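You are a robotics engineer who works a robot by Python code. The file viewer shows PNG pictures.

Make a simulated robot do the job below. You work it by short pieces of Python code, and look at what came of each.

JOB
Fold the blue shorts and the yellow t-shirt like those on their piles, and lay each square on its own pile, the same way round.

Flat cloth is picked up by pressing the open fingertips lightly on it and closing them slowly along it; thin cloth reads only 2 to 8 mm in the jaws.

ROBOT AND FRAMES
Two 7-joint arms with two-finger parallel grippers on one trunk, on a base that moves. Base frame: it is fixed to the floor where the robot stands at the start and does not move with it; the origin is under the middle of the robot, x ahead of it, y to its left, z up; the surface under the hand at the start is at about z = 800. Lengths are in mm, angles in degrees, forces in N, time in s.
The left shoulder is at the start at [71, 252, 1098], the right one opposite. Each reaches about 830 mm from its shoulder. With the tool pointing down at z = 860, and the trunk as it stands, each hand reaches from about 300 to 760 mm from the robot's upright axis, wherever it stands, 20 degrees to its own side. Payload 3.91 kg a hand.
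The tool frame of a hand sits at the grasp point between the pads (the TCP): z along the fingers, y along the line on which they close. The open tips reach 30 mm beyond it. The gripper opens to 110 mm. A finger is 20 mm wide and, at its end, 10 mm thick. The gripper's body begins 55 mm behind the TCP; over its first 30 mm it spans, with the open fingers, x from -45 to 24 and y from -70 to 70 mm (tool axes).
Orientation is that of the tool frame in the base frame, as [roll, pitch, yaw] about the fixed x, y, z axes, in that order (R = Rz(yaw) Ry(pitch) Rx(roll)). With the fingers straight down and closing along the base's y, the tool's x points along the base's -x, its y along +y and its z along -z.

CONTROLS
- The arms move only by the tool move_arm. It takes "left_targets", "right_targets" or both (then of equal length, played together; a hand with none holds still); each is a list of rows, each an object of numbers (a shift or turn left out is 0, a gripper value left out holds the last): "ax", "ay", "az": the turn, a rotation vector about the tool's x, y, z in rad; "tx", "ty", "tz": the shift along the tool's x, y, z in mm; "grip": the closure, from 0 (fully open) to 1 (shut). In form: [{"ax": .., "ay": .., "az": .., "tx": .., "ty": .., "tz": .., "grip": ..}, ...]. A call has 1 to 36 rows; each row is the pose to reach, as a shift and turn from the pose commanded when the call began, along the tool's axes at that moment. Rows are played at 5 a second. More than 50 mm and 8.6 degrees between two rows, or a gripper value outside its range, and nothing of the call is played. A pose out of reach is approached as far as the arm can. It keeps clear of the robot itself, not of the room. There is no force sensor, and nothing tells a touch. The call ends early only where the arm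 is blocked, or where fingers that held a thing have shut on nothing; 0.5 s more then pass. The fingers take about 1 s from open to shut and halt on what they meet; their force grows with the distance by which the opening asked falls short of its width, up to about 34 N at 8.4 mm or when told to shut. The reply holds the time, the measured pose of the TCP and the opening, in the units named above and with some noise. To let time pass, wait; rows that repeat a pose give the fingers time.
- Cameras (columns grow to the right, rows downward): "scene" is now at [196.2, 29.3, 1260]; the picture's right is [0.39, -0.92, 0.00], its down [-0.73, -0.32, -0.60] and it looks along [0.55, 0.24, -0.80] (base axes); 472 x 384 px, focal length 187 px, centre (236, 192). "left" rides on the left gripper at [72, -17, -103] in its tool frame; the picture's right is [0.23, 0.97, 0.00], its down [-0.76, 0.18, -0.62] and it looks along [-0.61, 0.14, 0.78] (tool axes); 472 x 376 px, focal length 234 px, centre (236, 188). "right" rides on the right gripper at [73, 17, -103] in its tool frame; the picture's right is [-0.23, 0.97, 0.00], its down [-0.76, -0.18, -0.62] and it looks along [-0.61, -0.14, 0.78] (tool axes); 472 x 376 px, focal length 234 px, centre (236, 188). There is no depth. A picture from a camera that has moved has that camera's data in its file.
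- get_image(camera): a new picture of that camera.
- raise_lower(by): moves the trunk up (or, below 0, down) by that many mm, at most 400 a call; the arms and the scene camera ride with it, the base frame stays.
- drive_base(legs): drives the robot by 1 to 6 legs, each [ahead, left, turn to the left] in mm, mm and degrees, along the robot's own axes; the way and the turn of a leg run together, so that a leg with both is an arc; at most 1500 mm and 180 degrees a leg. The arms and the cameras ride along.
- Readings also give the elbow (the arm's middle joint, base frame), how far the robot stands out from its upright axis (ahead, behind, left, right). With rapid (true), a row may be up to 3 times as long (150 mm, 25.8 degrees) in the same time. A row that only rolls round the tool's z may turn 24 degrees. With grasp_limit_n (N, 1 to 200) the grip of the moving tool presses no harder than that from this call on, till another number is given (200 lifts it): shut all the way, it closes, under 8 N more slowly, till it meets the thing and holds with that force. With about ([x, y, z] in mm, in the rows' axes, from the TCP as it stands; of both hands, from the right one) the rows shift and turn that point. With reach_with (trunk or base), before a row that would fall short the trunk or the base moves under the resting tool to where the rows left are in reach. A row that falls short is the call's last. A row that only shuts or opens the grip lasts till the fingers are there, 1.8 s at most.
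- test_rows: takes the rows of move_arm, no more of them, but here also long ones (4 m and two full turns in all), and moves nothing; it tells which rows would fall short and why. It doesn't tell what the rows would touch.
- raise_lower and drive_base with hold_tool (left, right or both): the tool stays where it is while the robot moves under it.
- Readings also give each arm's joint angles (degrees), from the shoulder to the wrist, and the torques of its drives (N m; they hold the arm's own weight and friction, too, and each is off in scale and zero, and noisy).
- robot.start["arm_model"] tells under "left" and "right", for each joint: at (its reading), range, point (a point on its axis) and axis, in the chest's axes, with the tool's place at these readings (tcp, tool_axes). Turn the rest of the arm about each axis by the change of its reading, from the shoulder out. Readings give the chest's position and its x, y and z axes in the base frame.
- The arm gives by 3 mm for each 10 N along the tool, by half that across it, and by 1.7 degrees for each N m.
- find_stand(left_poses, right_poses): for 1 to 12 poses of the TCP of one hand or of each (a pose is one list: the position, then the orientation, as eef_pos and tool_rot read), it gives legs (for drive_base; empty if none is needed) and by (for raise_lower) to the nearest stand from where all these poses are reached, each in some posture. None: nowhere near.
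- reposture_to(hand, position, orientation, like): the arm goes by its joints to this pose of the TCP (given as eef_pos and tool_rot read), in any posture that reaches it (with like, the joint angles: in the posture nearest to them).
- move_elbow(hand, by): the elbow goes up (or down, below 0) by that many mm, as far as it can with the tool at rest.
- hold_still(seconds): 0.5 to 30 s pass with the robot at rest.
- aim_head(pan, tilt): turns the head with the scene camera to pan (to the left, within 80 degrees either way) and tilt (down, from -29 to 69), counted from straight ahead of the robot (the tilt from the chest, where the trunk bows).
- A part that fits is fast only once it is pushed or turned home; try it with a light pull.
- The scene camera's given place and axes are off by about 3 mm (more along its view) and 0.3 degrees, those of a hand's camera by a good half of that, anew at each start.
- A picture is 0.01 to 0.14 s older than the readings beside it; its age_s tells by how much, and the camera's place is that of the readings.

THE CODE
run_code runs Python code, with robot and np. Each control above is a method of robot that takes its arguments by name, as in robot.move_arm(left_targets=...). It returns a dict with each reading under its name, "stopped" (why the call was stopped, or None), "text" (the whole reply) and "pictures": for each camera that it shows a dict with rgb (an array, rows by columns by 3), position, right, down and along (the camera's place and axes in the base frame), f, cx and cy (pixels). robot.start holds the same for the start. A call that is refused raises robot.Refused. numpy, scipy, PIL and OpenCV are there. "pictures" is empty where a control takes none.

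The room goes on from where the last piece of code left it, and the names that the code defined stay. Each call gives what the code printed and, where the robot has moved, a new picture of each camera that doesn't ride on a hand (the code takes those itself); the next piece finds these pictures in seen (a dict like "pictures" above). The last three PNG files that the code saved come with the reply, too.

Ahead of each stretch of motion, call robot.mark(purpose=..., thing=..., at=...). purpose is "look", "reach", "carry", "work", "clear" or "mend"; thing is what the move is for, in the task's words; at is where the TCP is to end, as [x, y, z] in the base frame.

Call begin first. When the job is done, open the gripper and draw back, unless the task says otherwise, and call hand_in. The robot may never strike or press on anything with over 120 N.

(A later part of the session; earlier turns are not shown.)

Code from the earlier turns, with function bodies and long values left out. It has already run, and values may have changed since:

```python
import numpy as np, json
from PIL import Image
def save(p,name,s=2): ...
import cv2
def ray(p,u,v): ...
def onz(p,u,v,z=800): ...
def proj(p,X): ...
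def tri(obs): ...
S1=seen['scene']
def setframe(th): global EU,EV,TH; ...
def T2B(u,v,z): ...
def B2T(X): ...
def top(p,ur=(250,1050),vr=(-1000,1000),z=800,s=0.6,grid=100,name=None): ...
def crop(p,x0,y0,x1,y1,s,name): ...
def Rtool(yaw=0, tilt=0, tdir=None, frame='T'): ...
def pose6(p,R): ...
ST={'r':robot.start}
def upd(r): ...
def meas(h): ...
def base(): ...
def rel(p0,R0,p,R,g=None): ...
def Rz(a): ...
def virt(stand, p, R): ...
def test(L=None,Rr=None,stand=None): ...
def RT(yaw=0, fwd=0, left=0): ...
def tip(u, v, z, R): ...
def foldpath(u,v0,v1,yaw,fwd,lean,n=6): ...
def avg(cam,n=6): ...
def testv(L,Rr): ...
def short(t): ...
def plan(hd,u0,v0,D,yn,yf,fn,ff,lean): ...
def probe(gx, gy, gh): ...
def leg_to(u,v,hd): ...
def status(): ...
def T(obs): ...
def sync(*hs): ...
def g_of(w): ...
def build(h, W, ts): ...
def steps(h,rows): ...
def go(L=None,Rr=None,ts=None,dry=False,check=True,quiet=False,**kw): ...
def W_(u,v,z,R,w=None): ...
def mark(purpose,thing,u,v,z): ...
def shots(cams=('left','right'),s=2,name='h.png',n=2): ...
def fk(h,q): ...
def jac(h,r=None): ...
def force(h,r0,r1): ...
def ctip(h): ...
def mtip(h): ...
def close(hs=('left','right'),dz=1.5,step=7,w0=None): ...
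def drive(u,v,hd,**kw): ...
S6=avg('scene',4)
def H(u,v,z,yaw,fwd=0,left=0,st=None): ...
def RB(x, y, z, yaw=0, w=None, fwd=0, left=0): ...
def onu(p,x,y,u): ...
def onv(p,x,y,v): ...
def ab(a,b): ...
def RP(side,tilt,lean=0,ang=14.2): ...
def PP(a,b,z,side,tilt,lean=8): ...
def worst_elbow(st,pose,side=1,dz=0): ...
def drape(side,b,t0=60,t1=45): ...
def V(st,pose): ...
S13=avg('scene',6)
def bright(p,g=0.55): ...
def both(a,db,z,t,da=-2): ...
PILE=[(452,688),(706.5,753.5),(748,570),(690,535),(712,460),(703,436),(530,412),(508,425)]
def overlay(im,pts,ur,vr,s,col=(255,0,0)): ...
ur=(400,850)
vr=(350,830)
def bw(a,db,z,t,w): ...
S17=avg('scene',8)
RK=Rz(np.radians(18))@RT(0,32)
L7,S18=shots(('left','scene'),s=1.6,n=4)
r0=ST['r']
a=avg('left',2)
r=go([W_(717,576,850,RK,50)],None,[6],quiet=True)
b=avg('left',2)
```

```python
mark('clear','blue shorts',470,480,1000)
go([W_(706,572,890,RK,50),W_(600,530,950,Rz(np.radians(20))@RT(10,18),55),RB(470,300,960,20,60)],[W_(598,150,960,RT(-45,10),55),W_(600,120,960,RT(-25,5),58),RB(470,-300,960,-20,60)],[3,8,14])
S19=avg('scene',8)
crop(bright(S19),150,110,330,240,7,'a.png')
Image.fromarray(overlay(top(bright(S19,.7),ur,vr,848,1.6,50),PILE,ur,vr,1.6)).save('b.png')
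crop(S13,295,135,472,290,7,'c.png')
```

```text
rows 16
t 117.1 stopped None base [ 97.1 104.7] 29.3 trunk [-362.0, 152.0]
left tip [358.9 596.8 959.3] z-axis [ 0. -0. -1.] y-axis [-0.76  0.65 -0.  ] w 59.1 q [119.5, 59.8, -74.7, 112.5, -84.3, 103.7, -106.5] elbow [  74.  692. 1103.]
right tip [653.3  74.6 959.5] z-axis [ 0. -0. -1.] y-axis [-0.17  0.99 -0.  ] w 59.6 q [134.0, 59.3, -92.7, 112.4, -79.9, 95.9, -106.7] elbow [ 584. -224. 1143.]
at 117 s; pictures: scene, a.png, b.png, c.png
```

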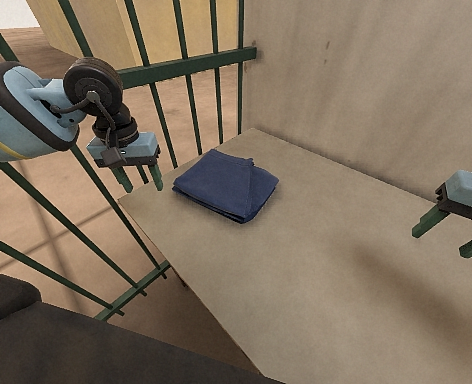

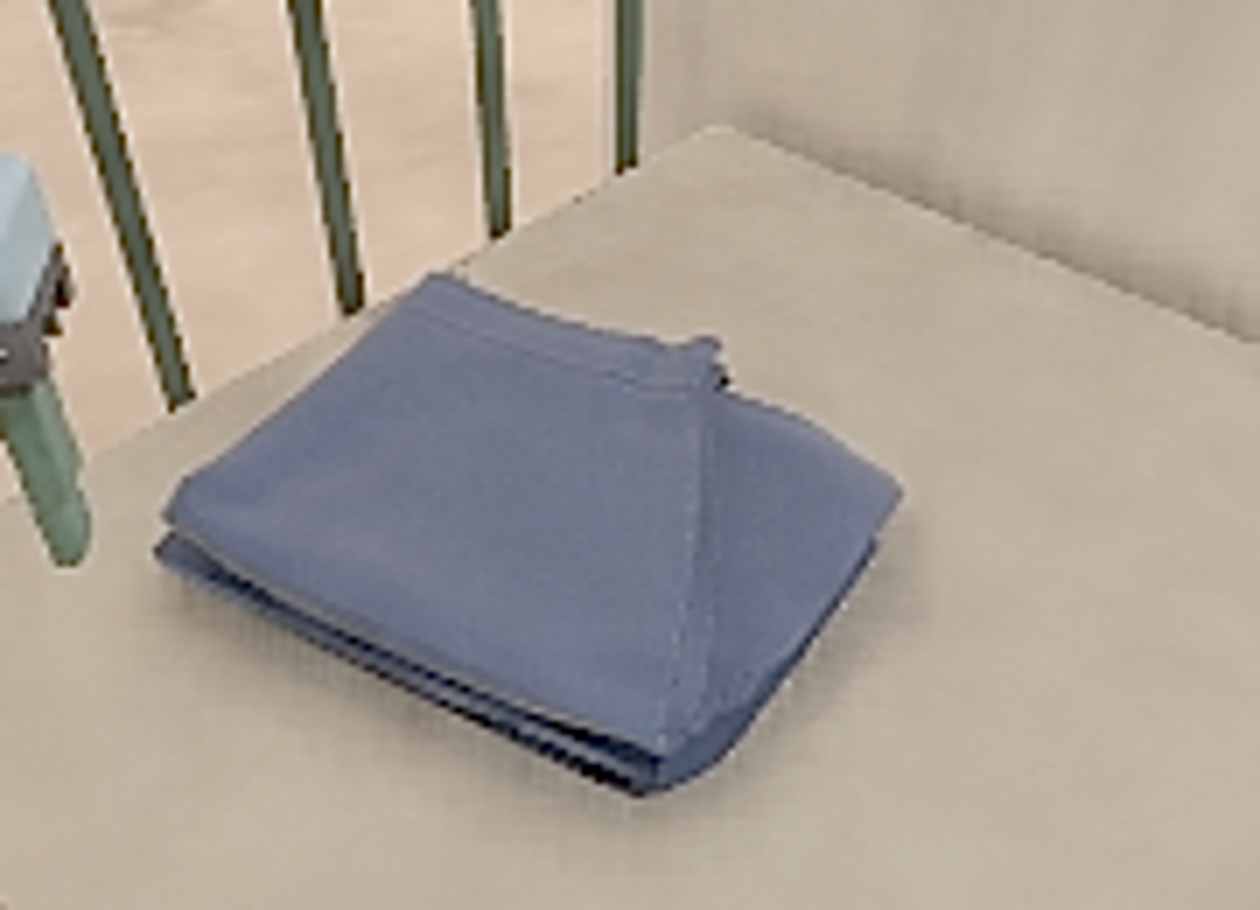

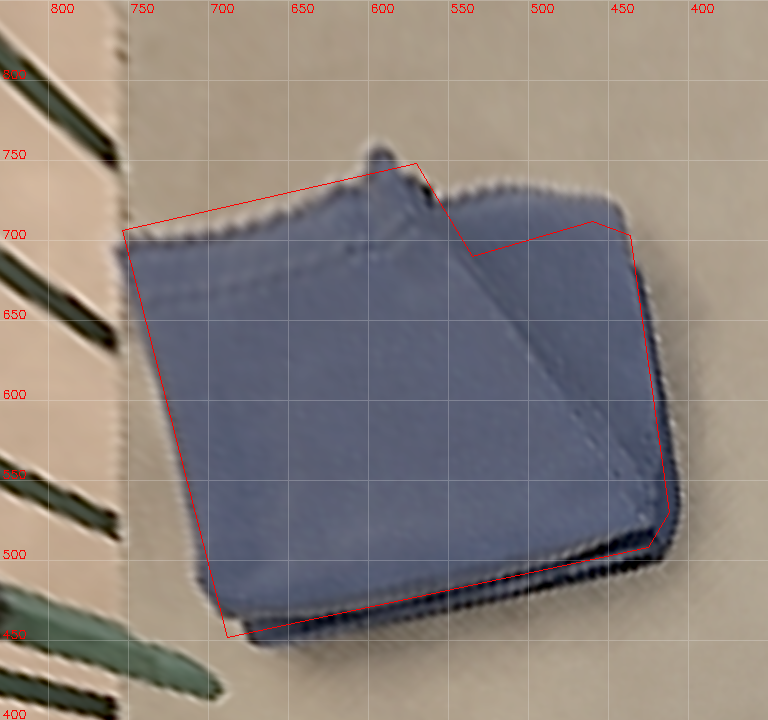

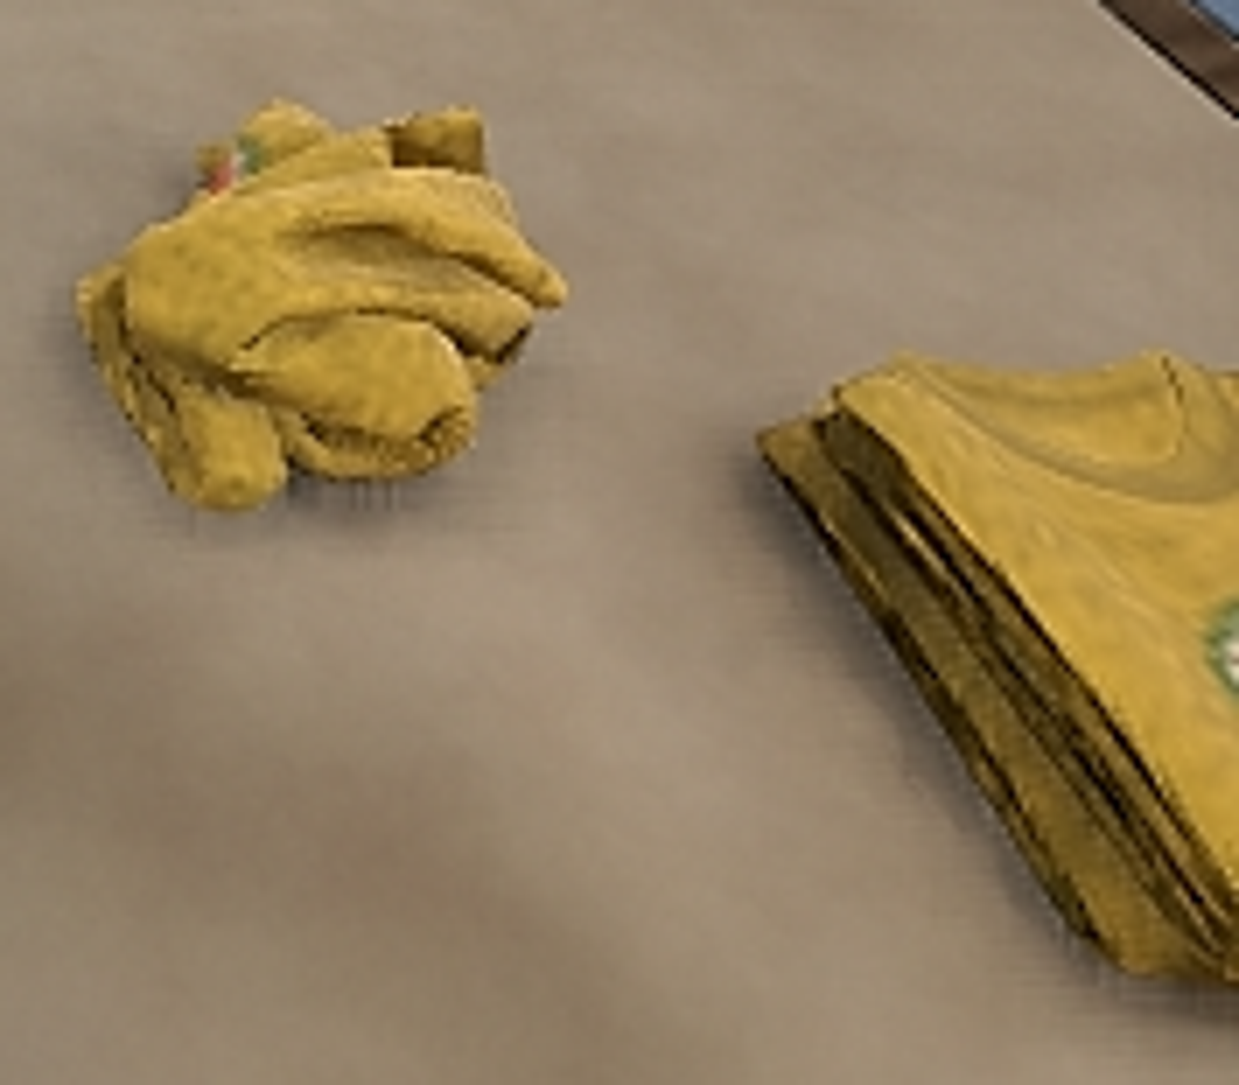

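```python
mark('reach','yellow t-shirt',660,-780,990)
drive(185,-470,0)
r=upd(robot.aim_head(pan=-10,tilt=50))
S20=avg('scene',8);R8=avg('right',6);L8=avg('left',4)
crop(S20,130,110,450,320,4,'a.png')
save(R8,'b.png')
```

```text
t 122.9 stopped None base [ 188.9 -485.2] -0.1 trunk [-361.0, 153.0]
left tip [ 658.1 -180.5  959.4] z-axis [-0. -0. -1.] y-axis [-0.34  0.94 -0.  ] w 59.1 q [119.6, 59.7, -74.7, 112.5, -84.3, 103.7, -106.4] elbow [ 457.   42. 1103.]
right tip [ 657.2 -779.5  959.8] z-axis [ 0. -0. -1.] y-axis [ 0.34  0.94 -0.  ] w 59.6 q [134.1, 59.3, -92.7, 112.4, -79.9, 95.9, -106.7] elbow [  451. -1005.  1143.]
at 124 s; pictures: scene, a.png, b.png
```

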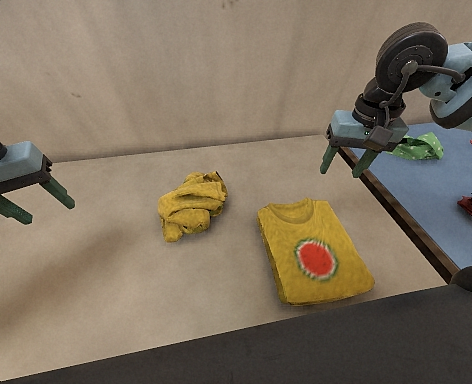

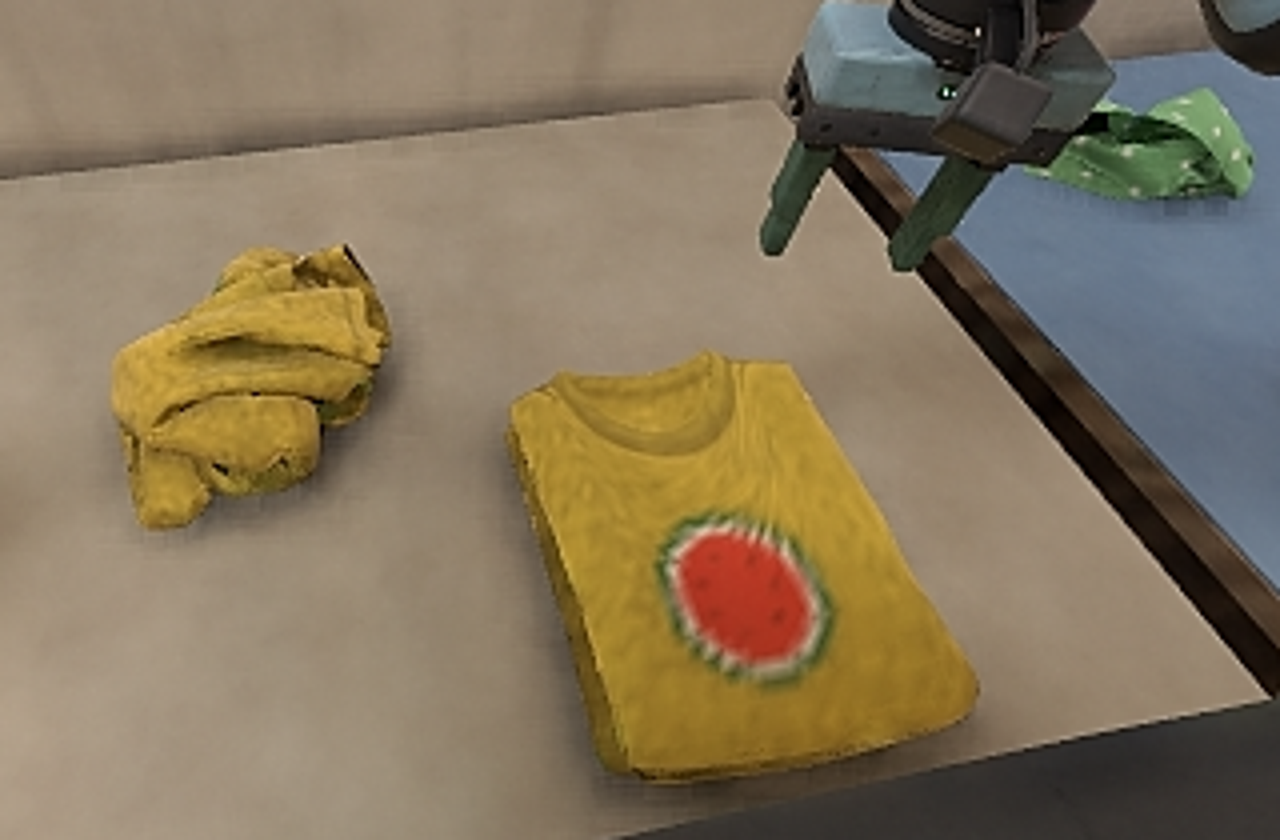

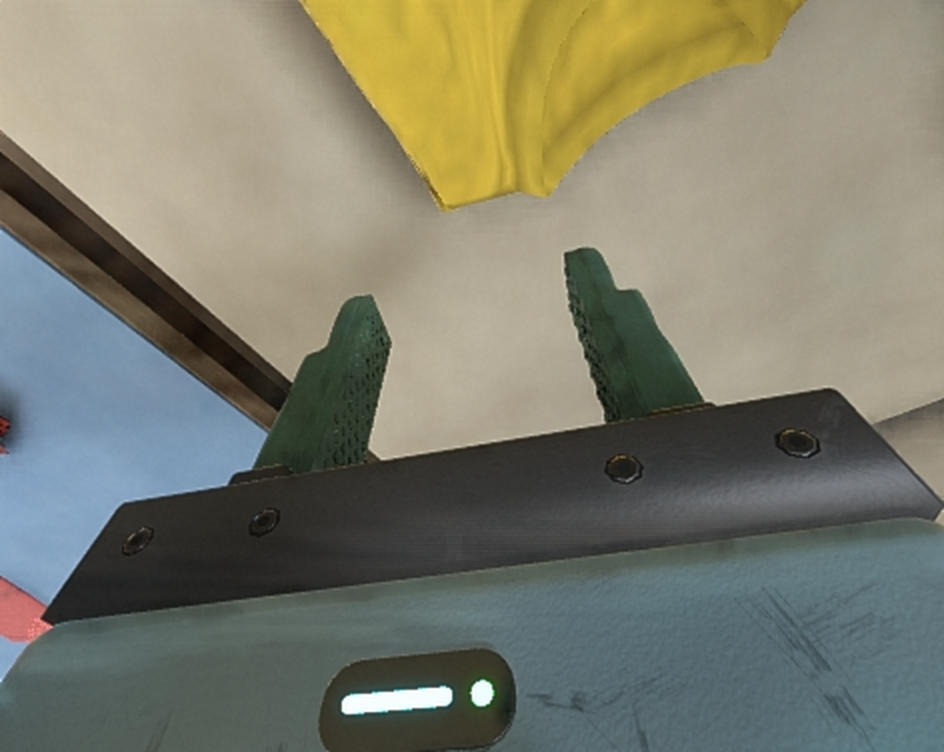

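```python
print('collar R',T([(S20,130+712/4,110+350/4),(R8,548/2,197/2)]))
print('collar L',T([(S20,130+557/4,110+373/4),(R8,768/2,58/2),(S13,295+898/7,135+355/7)]))
print('shoulder R',T([(S20,130+790/4,110+363/4),(R8,446/2,210/2)]))
print('print',T([(S20,130+745/4,110+597/4),(S1,250+257/6,70+484/6)]))
print('near R',T([(S20,130+977/4,110+690/4),(S1,250+420/6,70+470/6)]))
print('near L',T([(S20,130+632/4,110+768/4),(S1,250+262/6,70+600/6)]))
top(S20,(380,760),(-950,-530),860,2,50,name='a.png')
crop(S20,150,162,240,250,11,'b.png')
crop(S6,308,185,412,262,10,'c.png')
```

```text
collar R (array([ 676.8, -749.9,  854.7]), [array([-0.3, -0.3]), array([-0.9, -0.5])])
collar L (array([ 678.7, -642.4,  849.8]), [array([ 0.8, -0. ]), array([ 1.4, -1.2]), array([-0.7, -0.1])])
shoulder R (array([ 653.8, -795.1,  858.3]), [array([-0.2, -0.1]), array([-0.5, -0.2])])
print (array([ 509.1, -692.1,  861.5]), [array([-0.1, -0.1]), array([0., 0.])])
near R (array([ 444.3, -783.4,  864.1]), [array([0.2, 0.1]), array([-0.1,  0. ])])
near L (array([ 443.6, -608.6,  846.8]), [array([0.6, 0.7]), array([-0.4, -0.1])])
at 124 s; pictures: a.png, b.png, c.png
```

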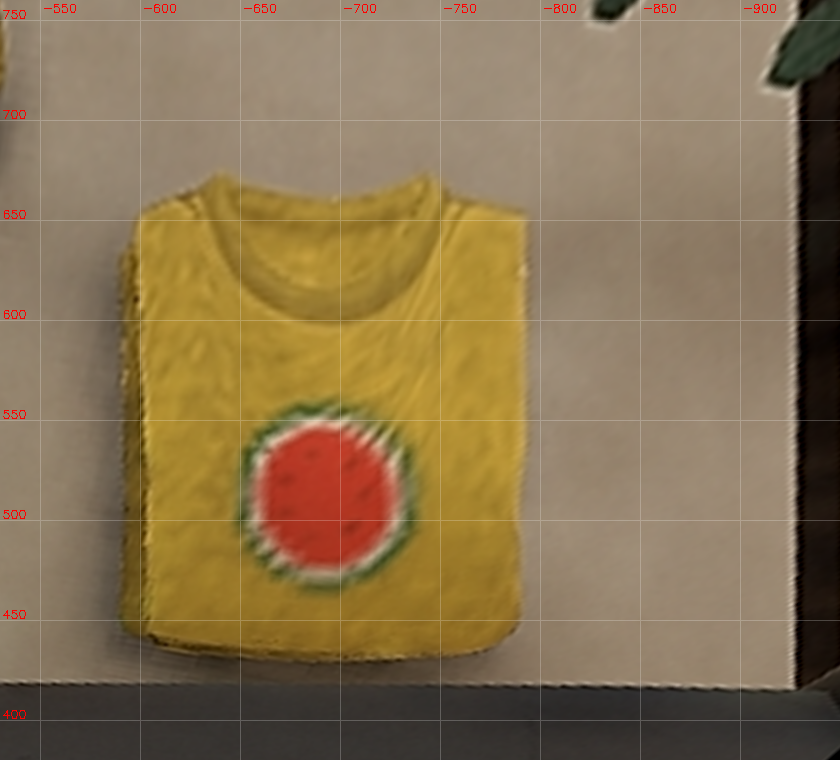

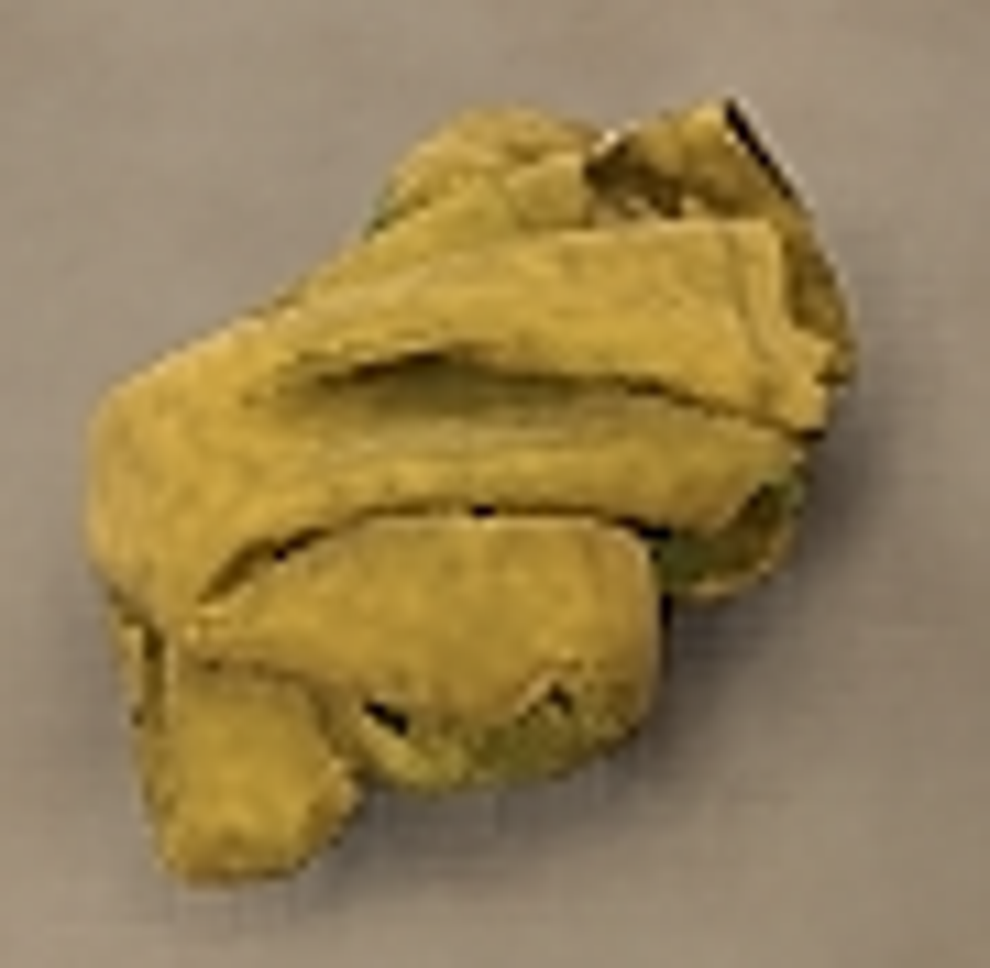

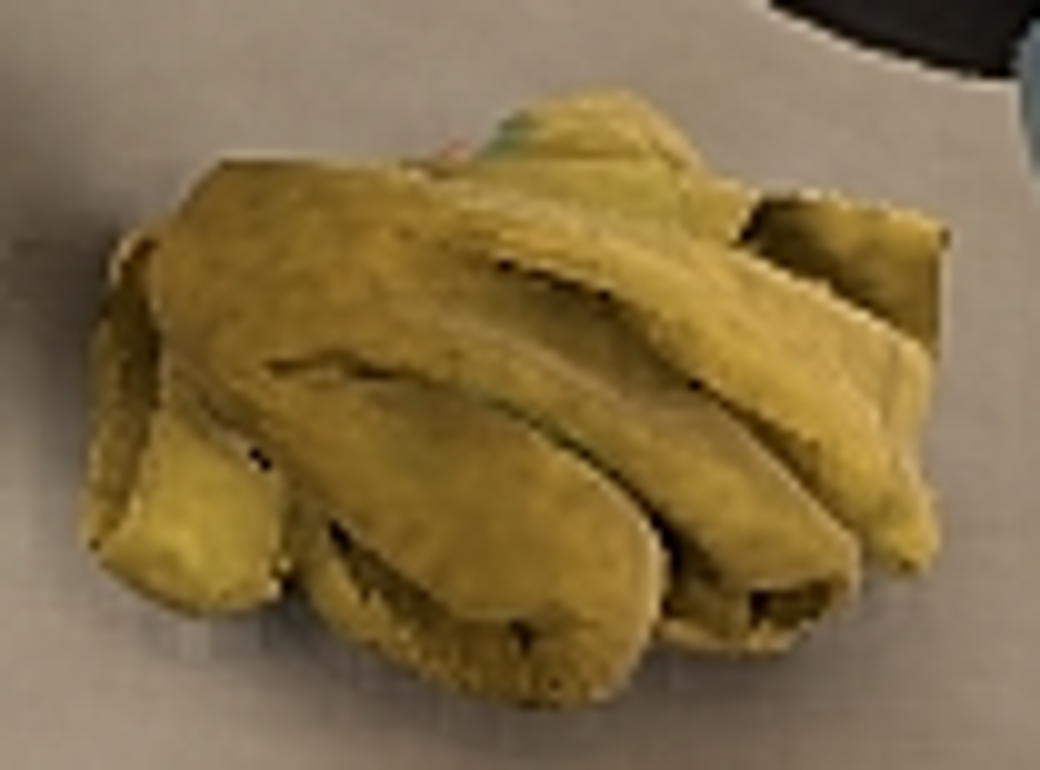

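```python
mark('reach','yellow t-shirt',780,-530,975)
go(None,[W_(780,-530,945,RT(10,5),60)],[9])
R9=avg('right',8)
im=Image.fromarray(R9['rgb'][:250][::-1,::-1]);im.resize((im.width*3,im.height*3),Image.LANCZOS).save('a.png')
top(R9,(640,920),(-600,-320),835,3.4,50,name='b.png');
```

```text
rows 9
t 126.4 stopped None base [ 188.9 -485.3] -0.1 trunk [-361.0, 153.0]
left tip [ 657.9 -180.6  959.6] z-axis [ 0. -0. -1.] y-axis [-0.34  0.94 -0.  ] w 59.1 q [119.4, 59.7, -74.8, 112.5, -84.4, 103.6, -106.5] elbow [ 457.   42. 1104.]
right tip [ 779.3 -530.   945.7] z-axis [ 0.08 -0.   -1.  ] y-axis [-0.17  0.99 -0.02] w 59.6 q [128.4, 13.4, -91.4, 74.9, -86.5, 90.6, -128.6] elbow [ 587. -784. 1146.]
at 126 s; pictures: scene, a.png, b.png
```

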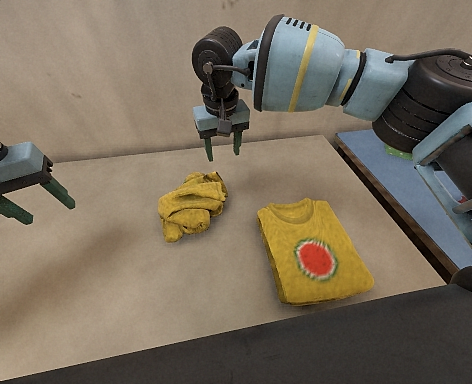

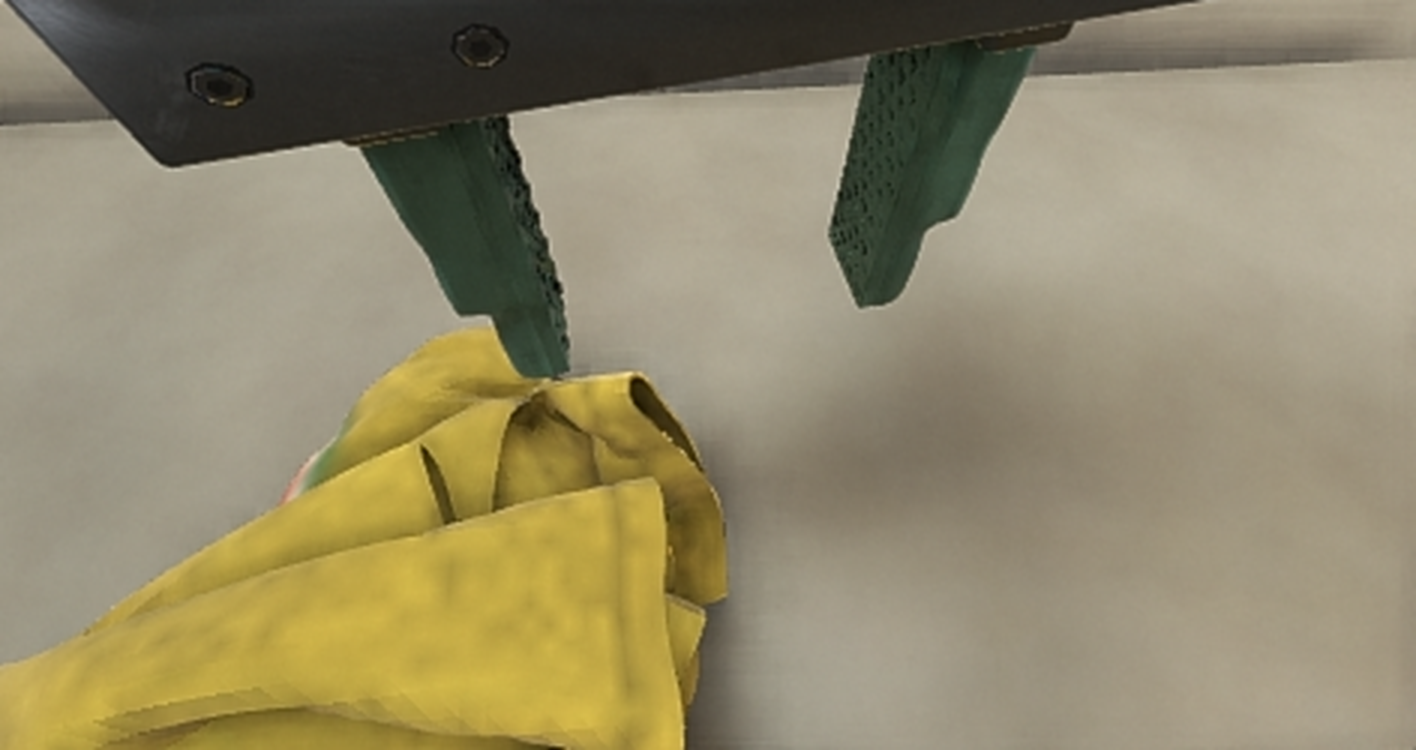

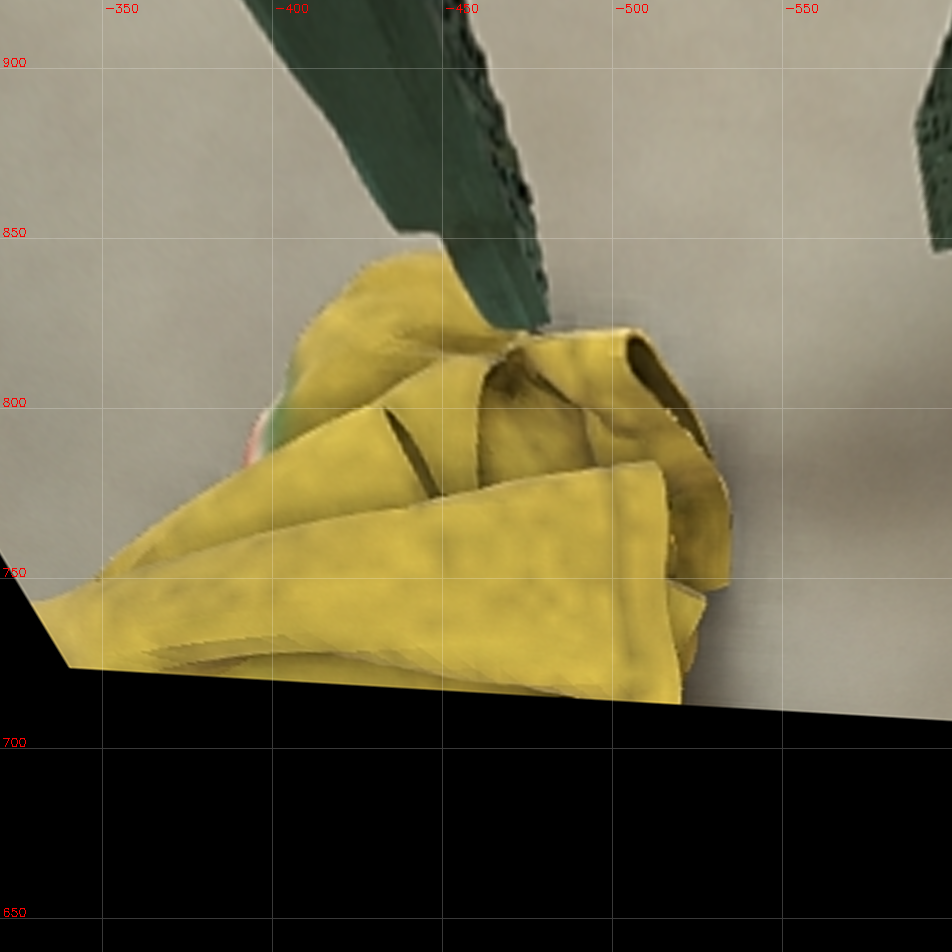

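```python
def rf(x,y): return 472-x/3,250-y/3
print('far end',T([(R9,*rf(657,480)),(S20,150+775/11,162+225/11),(S6,308+930/10,185+345/10)]))
print('loop',T([(R9,*rf(637,375)),(S20,150+728/11,162+100/11),(S6,308+945/10,185+230/10)]))
print('pleat2',T([(R9,*rf(422,447)),(S20,150+505/11,162+178/11)]))
print('near end',T([(S20,150+820/11,162+430/11),(S6,308+915/10,185+572/10),(S13,295+562/7,135+300/7)]))
print('low corner',T([(R9,*rf(724,598)),(S20,150+850/11,162+375/11)]))
```

```text
far end (array([ 775.3, -515.8,  856.9]), [array([-0.9,  0.5]), array([-0.7, -0.3]), array([0.2, 0.7])])
loop (array([ 801.9, -509.3,  875.1]), [array([0.7, 1.7]), array([-0.1,  0.7]), array([ 0.7, -0. ])])
pleat2 (array([ 779.3, -450.6,  881. ]), [array([1. , 0.6]), array([0.3, 0.1])])
near end (array([ 709.3, -519.8,  849. ]), [array([-0.2, -0.1]), array([0.8, 0. ]), array([-0.3,  0.3])])
low corner (array([ 751.9, -533.7,  815.5]), [array([0.4, 0. ]), array([ 0.1, -0. ])])
at 126 s; pictures: none, as the robot has not moved
```

```python
mark('reach','yellow t-shirt',745,-498,864)
Rg=RT(-90,0,0)
go(None,[W_(748,-500,900,RT(-80,0),88),W_(745,-498,880,Rg,88),W_(745,-498,834,Rg,88)],[10,12,16],grasp_limit_n=20)
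a=avg('right',2)
go(None,[W_(745,-498,834,Rg,0),W_(745,-498,834,Rg,0)],[1,2])
b=avg('right',2)
Image.fromarray(np.hstack([a['rgb'],b['rgb']])).resize((1510,602),Image.LANCZOS).save('b.png')
```

```text
rows 17
t 130.4 stopped None base [ 188.9 -485.3] -0.1 trunk [-361.0, 153.0]
left tip [ 657.7 -180.4  959.6] z-axis [ 0. -0. -1.] y-axis [-0.34  0.94 -0.  ] w 59.1 q [119.6, 59.7, -74.7, 112.5, -84.3, 103.7, -106.4] elbow [ 457.   42. 1103.]
right tip [ 744.4 -497.5  834.4] z-axis [-0. -0. -1.] y-axis [ 1. -0. -0.] w 87.6 q [121.5, 9.7, -99.9, 76.4, -86.3, 81.1, -24.0] elbow [ 594. -763. 1101.]
rows 2
t 134.0 stopped None base [ 188.9 -485.3] -0.1 trunk [-361.0, 153.0]
left tip [ 657.6 -180.5  959.6] z-axis [-0. -0. -1.] y-axis [-0.34  0.94 -0.  ] w 59.1 q [119.6, 59.7, -74.7, 112.5, -84.3, 103.7, -106.4] elbow [ 457.   42. 1103.]
right tip [ 744.8 -497.6  834.8] z-axis [ 0. -0. -1.] y-axis [ 1.  0. -0.] w 6.7 q [121.5, 9.7, -99.8, 76.4, -86.3, 81.1, -24.1] elbow [ 594. -763. 1101.]
at 134 s; pictures: scene, b.png
```

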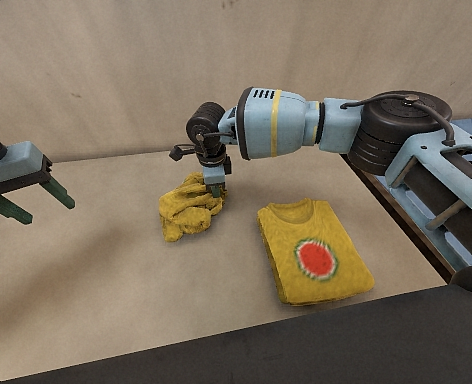

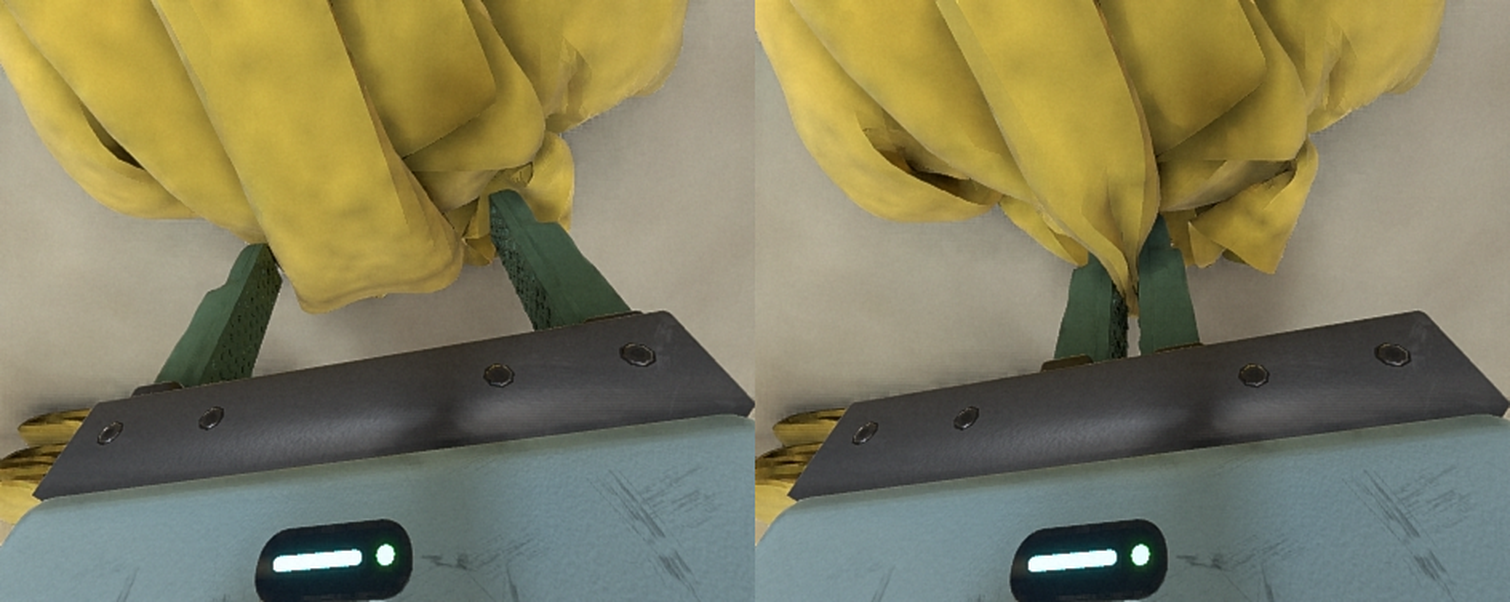

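```python
mark('work','yellow t-shirt',740,-470,1400)
Wr=[W_(745,-480,1000,RT(-80,10)),W_(745,-460,1200,RT(-60,35)),W_(760,-470,1400,Rz(np.radians(25))@RT(-45,70))]
go(None,Wr,[6,12,19],dry=True)
Wr2=[W_(745,-480,1000,RT(-90,10)),W_(745,-460,1200,Rz(np.radians(15))@RT(-90,40)),W_(760,-470,1400,Rz(np.radians(30))@RT(-90,70))]
go(None,Wr2,[6,12,19],dry=True)
```

```text
rows 19 TEST: every row is in reach
rows 19 TEST: every row is in reach
at 134 s; pictures: scene
```

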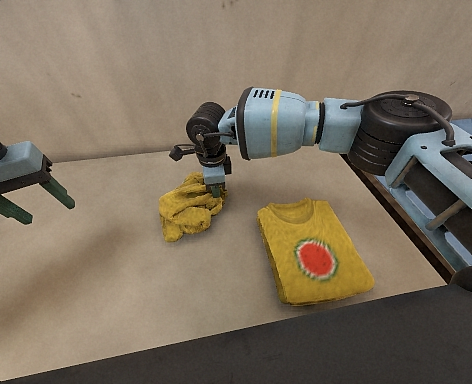

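```python
go(None,Wr,[6,12,19])
r=upd(robot.aim_head(pan=0,tilt=22))
S21=avg('scene',1);save(S21,'a.png',2)
```

```text
rows 19
t 138.5 stopped None base [ 188.9 -485.3] -0.1 trunk [-361.0, 153.0]
left tip [ 657.7 -180.3  959.5] z-axis [-0. -0. -1.] y-axis [-0.34  0.94 -0.  ] w 59.1 q [119.7, 59.7, -74.6, 112.4, -84.2, 103.8, -106.4] elbow [ 457.   42. 1103.]
right tip [ 760.1 -470.5 1400.5] z-axis [ 0.85  0.4  -0.34] y-axis [-0.08  0.74  0.66] w 6.2 q [155.8, 16.5, -67.4, 82.3, -109.8, 76.6, -87.3] elbow [ 520. -803. 1296.]
at 140 s; pictures: scene, a.png
```

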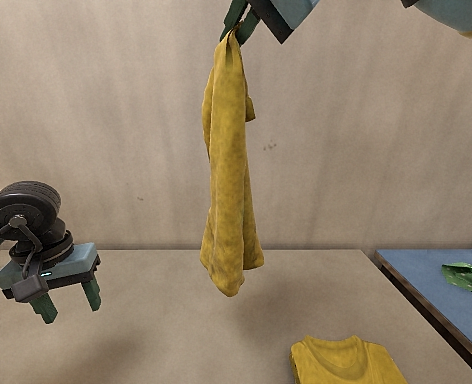

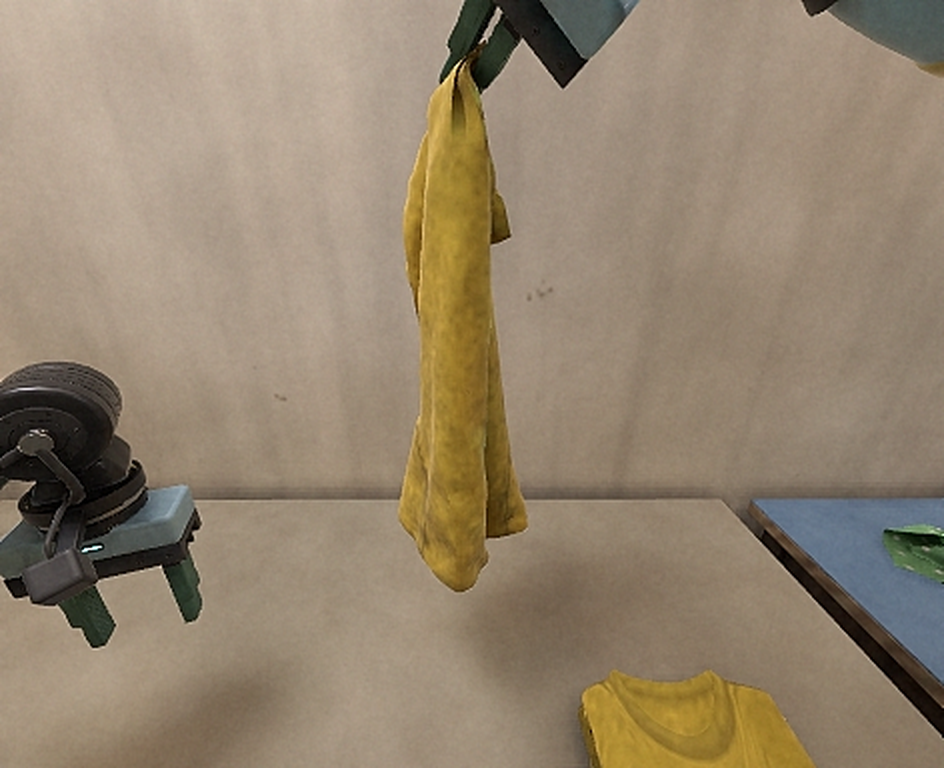

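```python
S21=avg('scene',6);R10=avg('right',4)
crop(S21,180,10,290,310,4,'a.png')
save(R10,'b.png')
for x,y in [(255,118),(230,296),(263,264),(200,260),(203,105)]: print(onu(S21,x,y,770))
```

```text
[ 770. -518. 1302.]
[ 770. -468.  861.]
[ 770. -550.  970.]
[ 770. -397.  983.]
[ 770. -427. 1323.]
at 141 s; pictures: a.png, b.png
```

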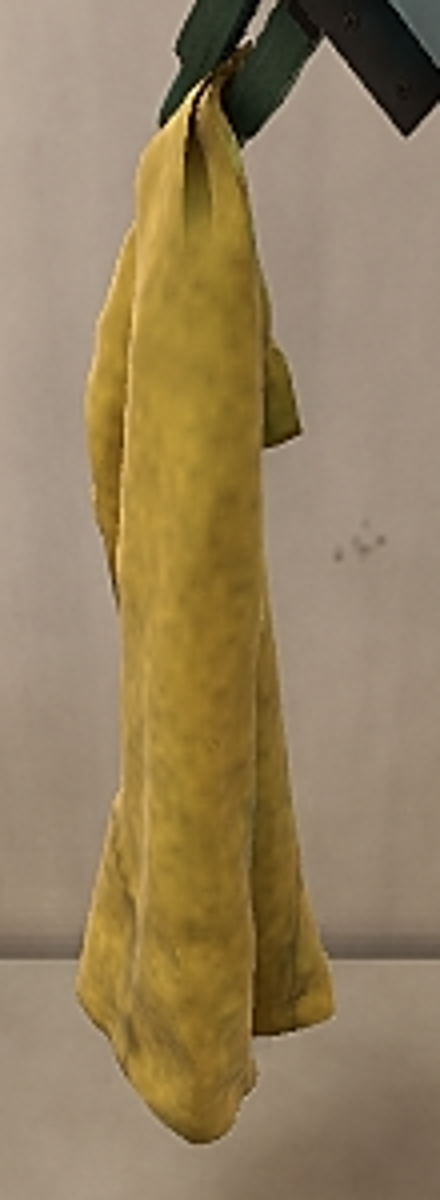

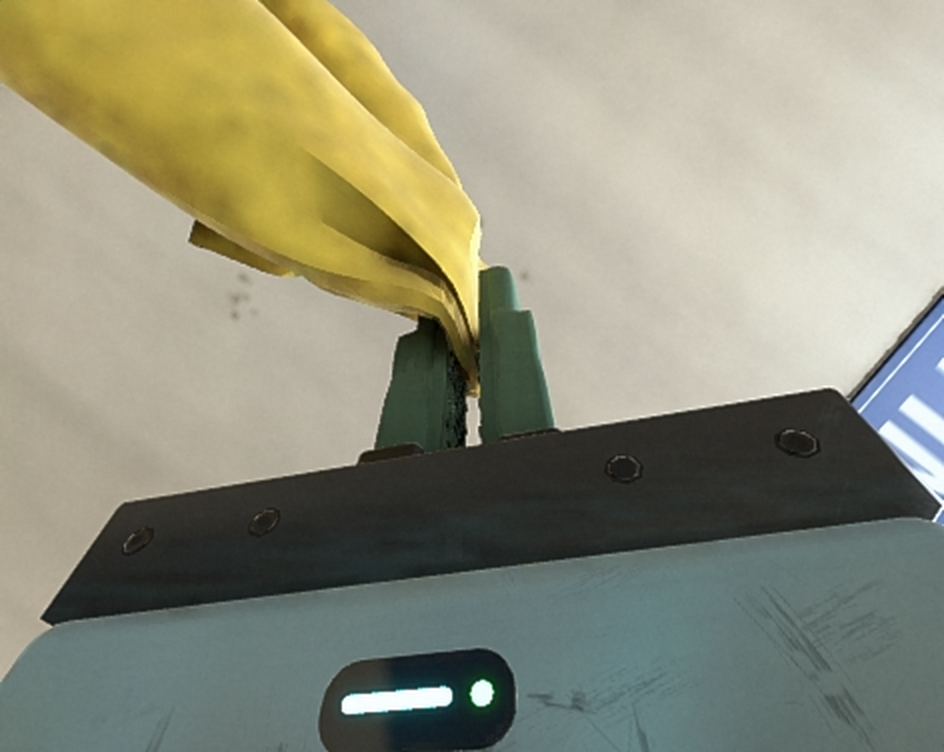

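```python
def RH(az,el=0,roll=0):
    # fingers point to azimuth az (table frame), el below horizontal; roll about the fingers (0: camera below, closing level)
    return Rz(np.radians(az))@RT(0,90-el)@Rz(np.radians(roll))
mark('reach','yellow t-shirt',740,-290,1200)
Rr_=Rz(np.radians(60))@RT(-45,70)
go([W_(690,-220,1080,RH(-30,55),70),W_(730,-300,1200,RH(-70,10),70)],[W_(730,-480,1405,Rz(np.radians(42))@RT(-45,70)),W_(700,-490,1410,Rr_)],[7,15])
r=upd(robot.hold_still(seconds=1.5))
S22,L9=shots(('scene','left'),s=1.7,n=3)
```

```text
rows 17 TEST: left hand would fall short: row 13, 14, 15, 16, 17 (row 13: joint 7 at its end (1 is at the shoulder); short by 11.0 mm and 5.0 degrees; another posture of the arm reaches the last pose; with reach_with the robot looks for a place from which the rows are in reach)
Traceback (most recent call last):
  File "code54", line 6, in <module>
    go([W_(690,-220,1080,RH(-30,55),70),W_(730,-300,1200,RH(-70,10),70)],[W_(730,-480,1405,Rz(np.radians(42))@RT(-45,70)),W_(700,-490,1410,Rr_)],[7,15])
    ~~^^^^^^^^^^^^^^^^^^^^^^^^^^^^^^^^^^^^^^^^^^^^^^^^^^^^^^^^^^^^^^^^^^^^^^^^^^^^^^^^^^^^^^^^^^^^^^^^^^^^^^^^^^^^^^^^^^^^^^^^^^^^^^^^^^^^^^^^^^^^^^^^^^
  File "code15", line 51, in go
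    if not dry: raise RuntimeError('not played')
                ^^^^^^^^^^^^^^^^^^^^^^^^^^^^^^^^
RuntimeError: not played
at 141 s; pictures: scene
```

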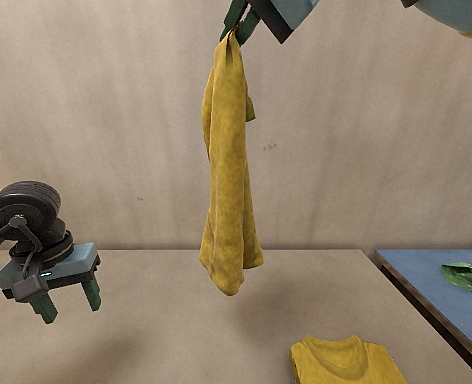

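```python
go([W_(690,-220,1120,Rz(np.radians(-45))@RT(120,35),70),W_(720,-310,1300,RH(-70,15,180),70)],[W_(730,-480,1405,Rz(np.radians(42))@RT(-45,70)),W_(700,-490,1410,Rr_)],[8,17])
r=upd(robot.hold_still(seconds=1.0))
S22,L9=shots(('scene','left'),s=1.7,n=2)
```

```text
rows 17
t 145.0 stopped None base [ 188.9 -485.3] -0.1 trunk [-361.0, 153.0]
left tip [ 719.5 -310.5 1300.5] z-axis [ 0.33 -0.91 -0.26] y-axis [-0.94 -0.35 -0.  ] w 69.0 q [128.9, 55.1, -53.9, 94.6, -52.2, 61.5, -20.1] elbow [ 470.   28. 1146.]
right tip [ 699.9 -490.6 1410.3] z-axis [ 0.47  0.82 -0.35] y-axis [-0.49  0.56  0.67] w 6.2 q [145.1, 24.6, -50.3, 83.1, -82.0, 71.2, -121.8] elbow [ 535. -853. 1245.]
at 146 s; pictures: scene, h.png
```

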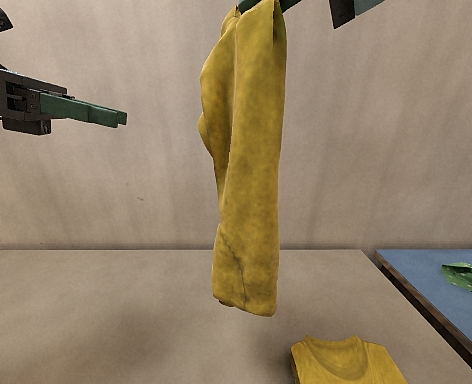

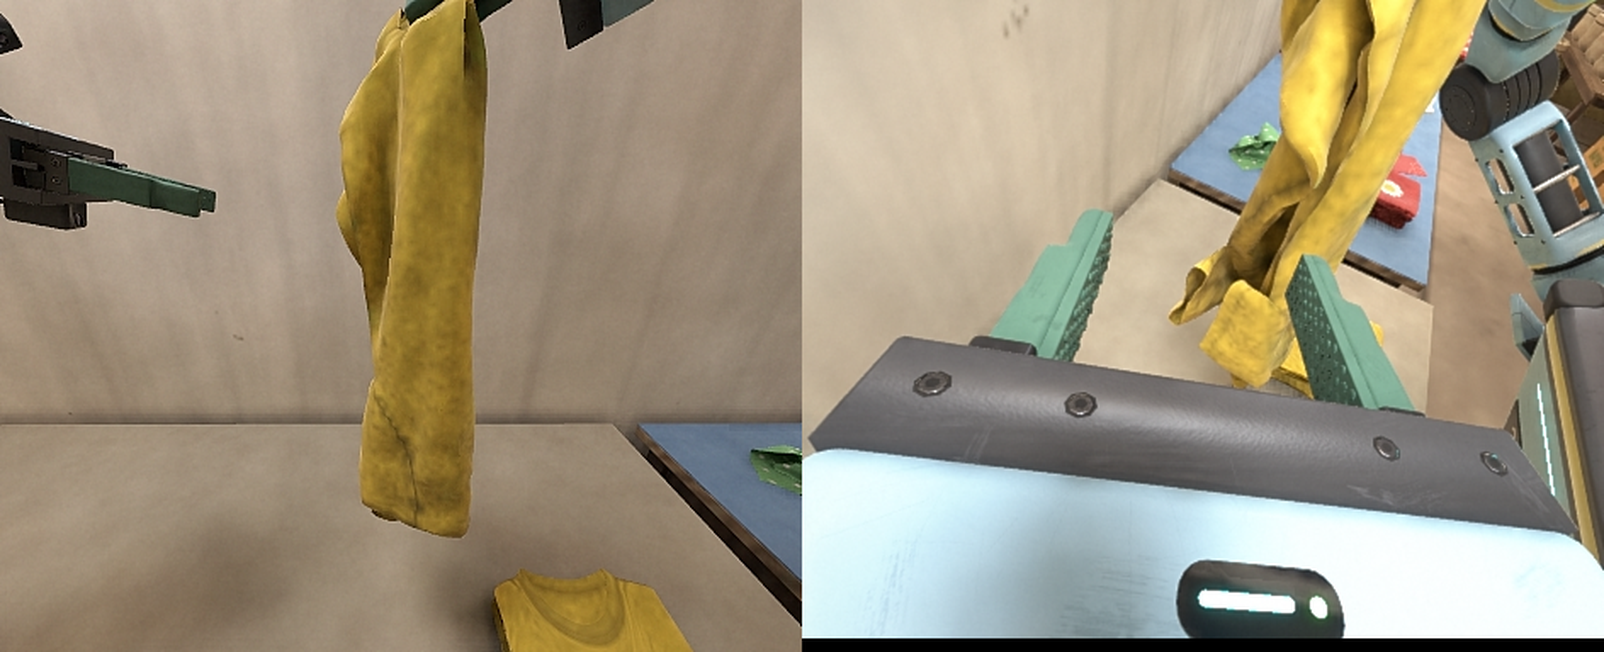

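```python
S22=avg('scene',8);L9=avg('left',8)
crop(S22,185,0,295,200,5,'a.png')
crop(L9,200,0,410,235,5,'b.png')
```

```text
at 146 s; pictures: a.png, b.png
```

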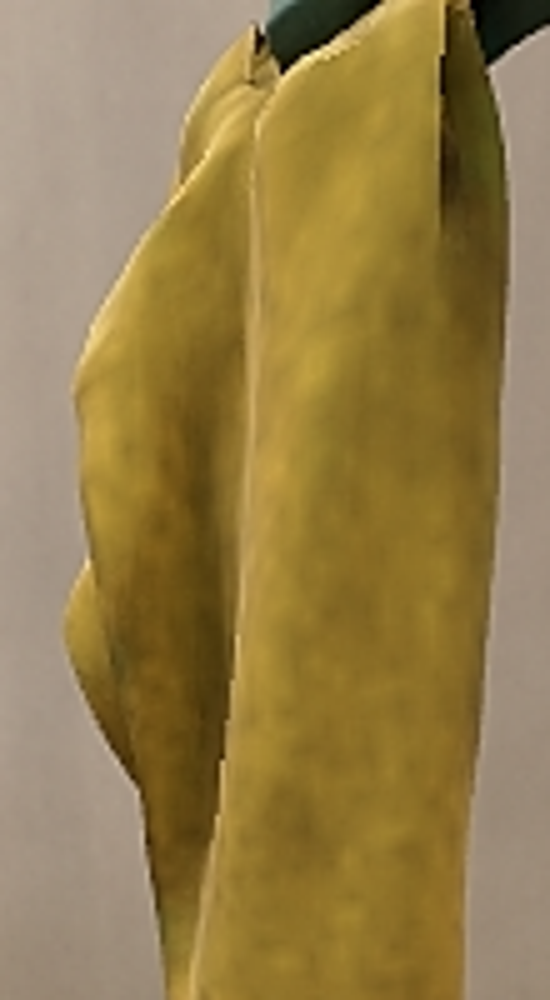

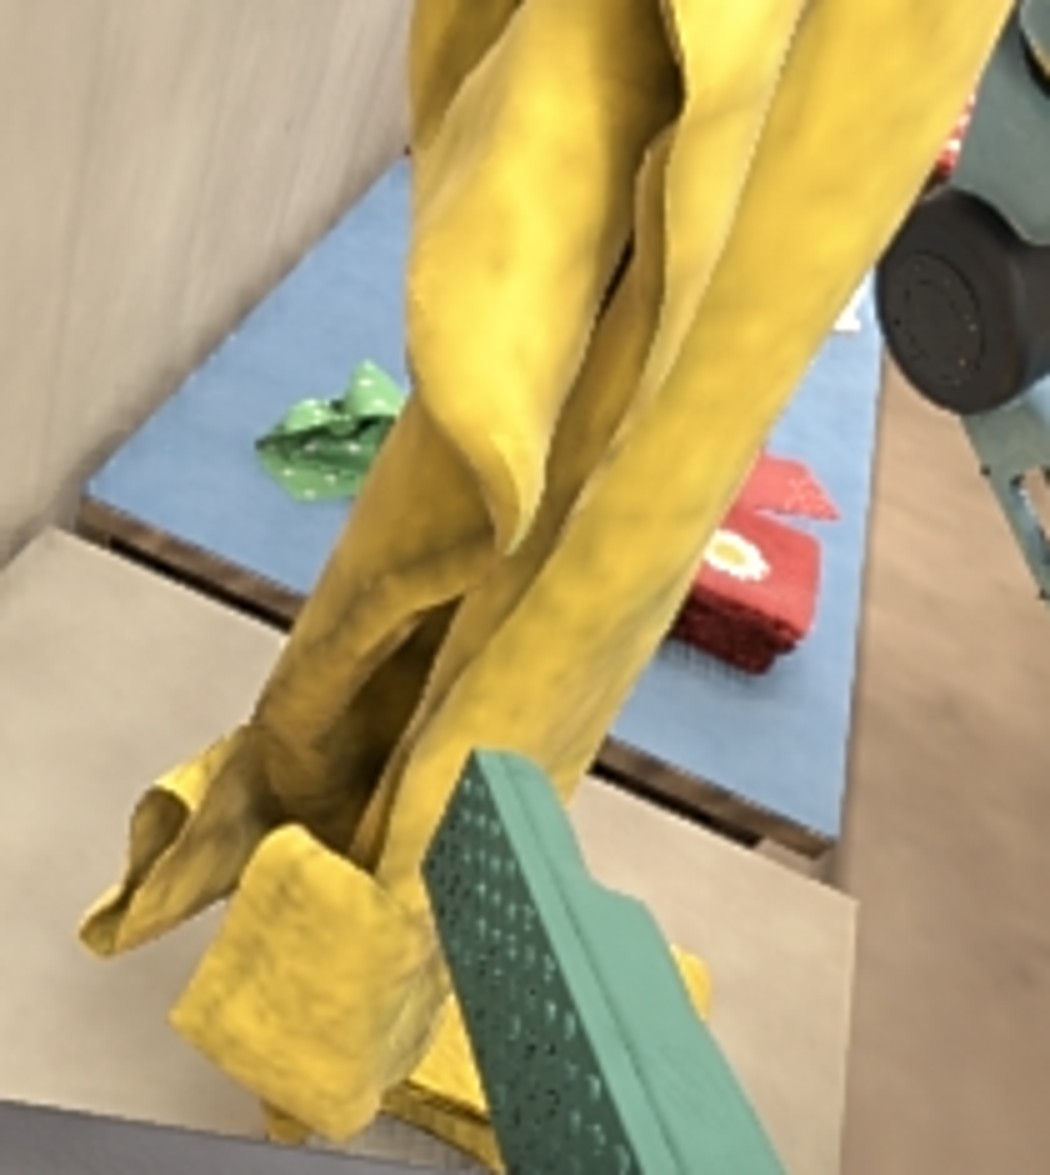

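```python
print('A',T([(S22,200,78.4),(L9,336,23)]))
print('A2',T([(S22,200,78.4),(L9,330,30)]))
print('B',T([(S22,198,125),(L9,302,110)]))
# epipolar lines of the scene points in the left picture
im=np.array(Image.fromarray(L9['rgb']).crop((240,0,400,130)).resize((1280,1040),Image.BICUBIC))
for (x,y),c in (((200,78.4),(255,0,0)),((198,125),(0,0,255)),((212,158),(0,160,0))):
    for u in range(660,820,20):
        X=onu(S22,x,y,u);q=(proj(L9,T2B(*X))-[240,0])*8
        cv2.circle(im,(int(q[0]),int(q[1])),4,c,-1);cv2.putText(im,str(u),(int(q[0])-12,int(q[1])-8),0,.45,c,1)
Image.fromarray(im).save('a.png')
```

```text
A (array([ 698.3, -436.1, 1350.9]), [array([-0. ,  0.4]), array([ 0.4, -0.8])])
A2 (array([ 699.8, -435.2, 1348.4]), [array([-0.4,  2.8]), array([ 2.8, -4.6])])
B (array([ 691.6, -426.3, 1286.6]), [array([-2.5,  5.2]), array([ 3. , -8.3])])
at 146 s; pictures: a.png
```

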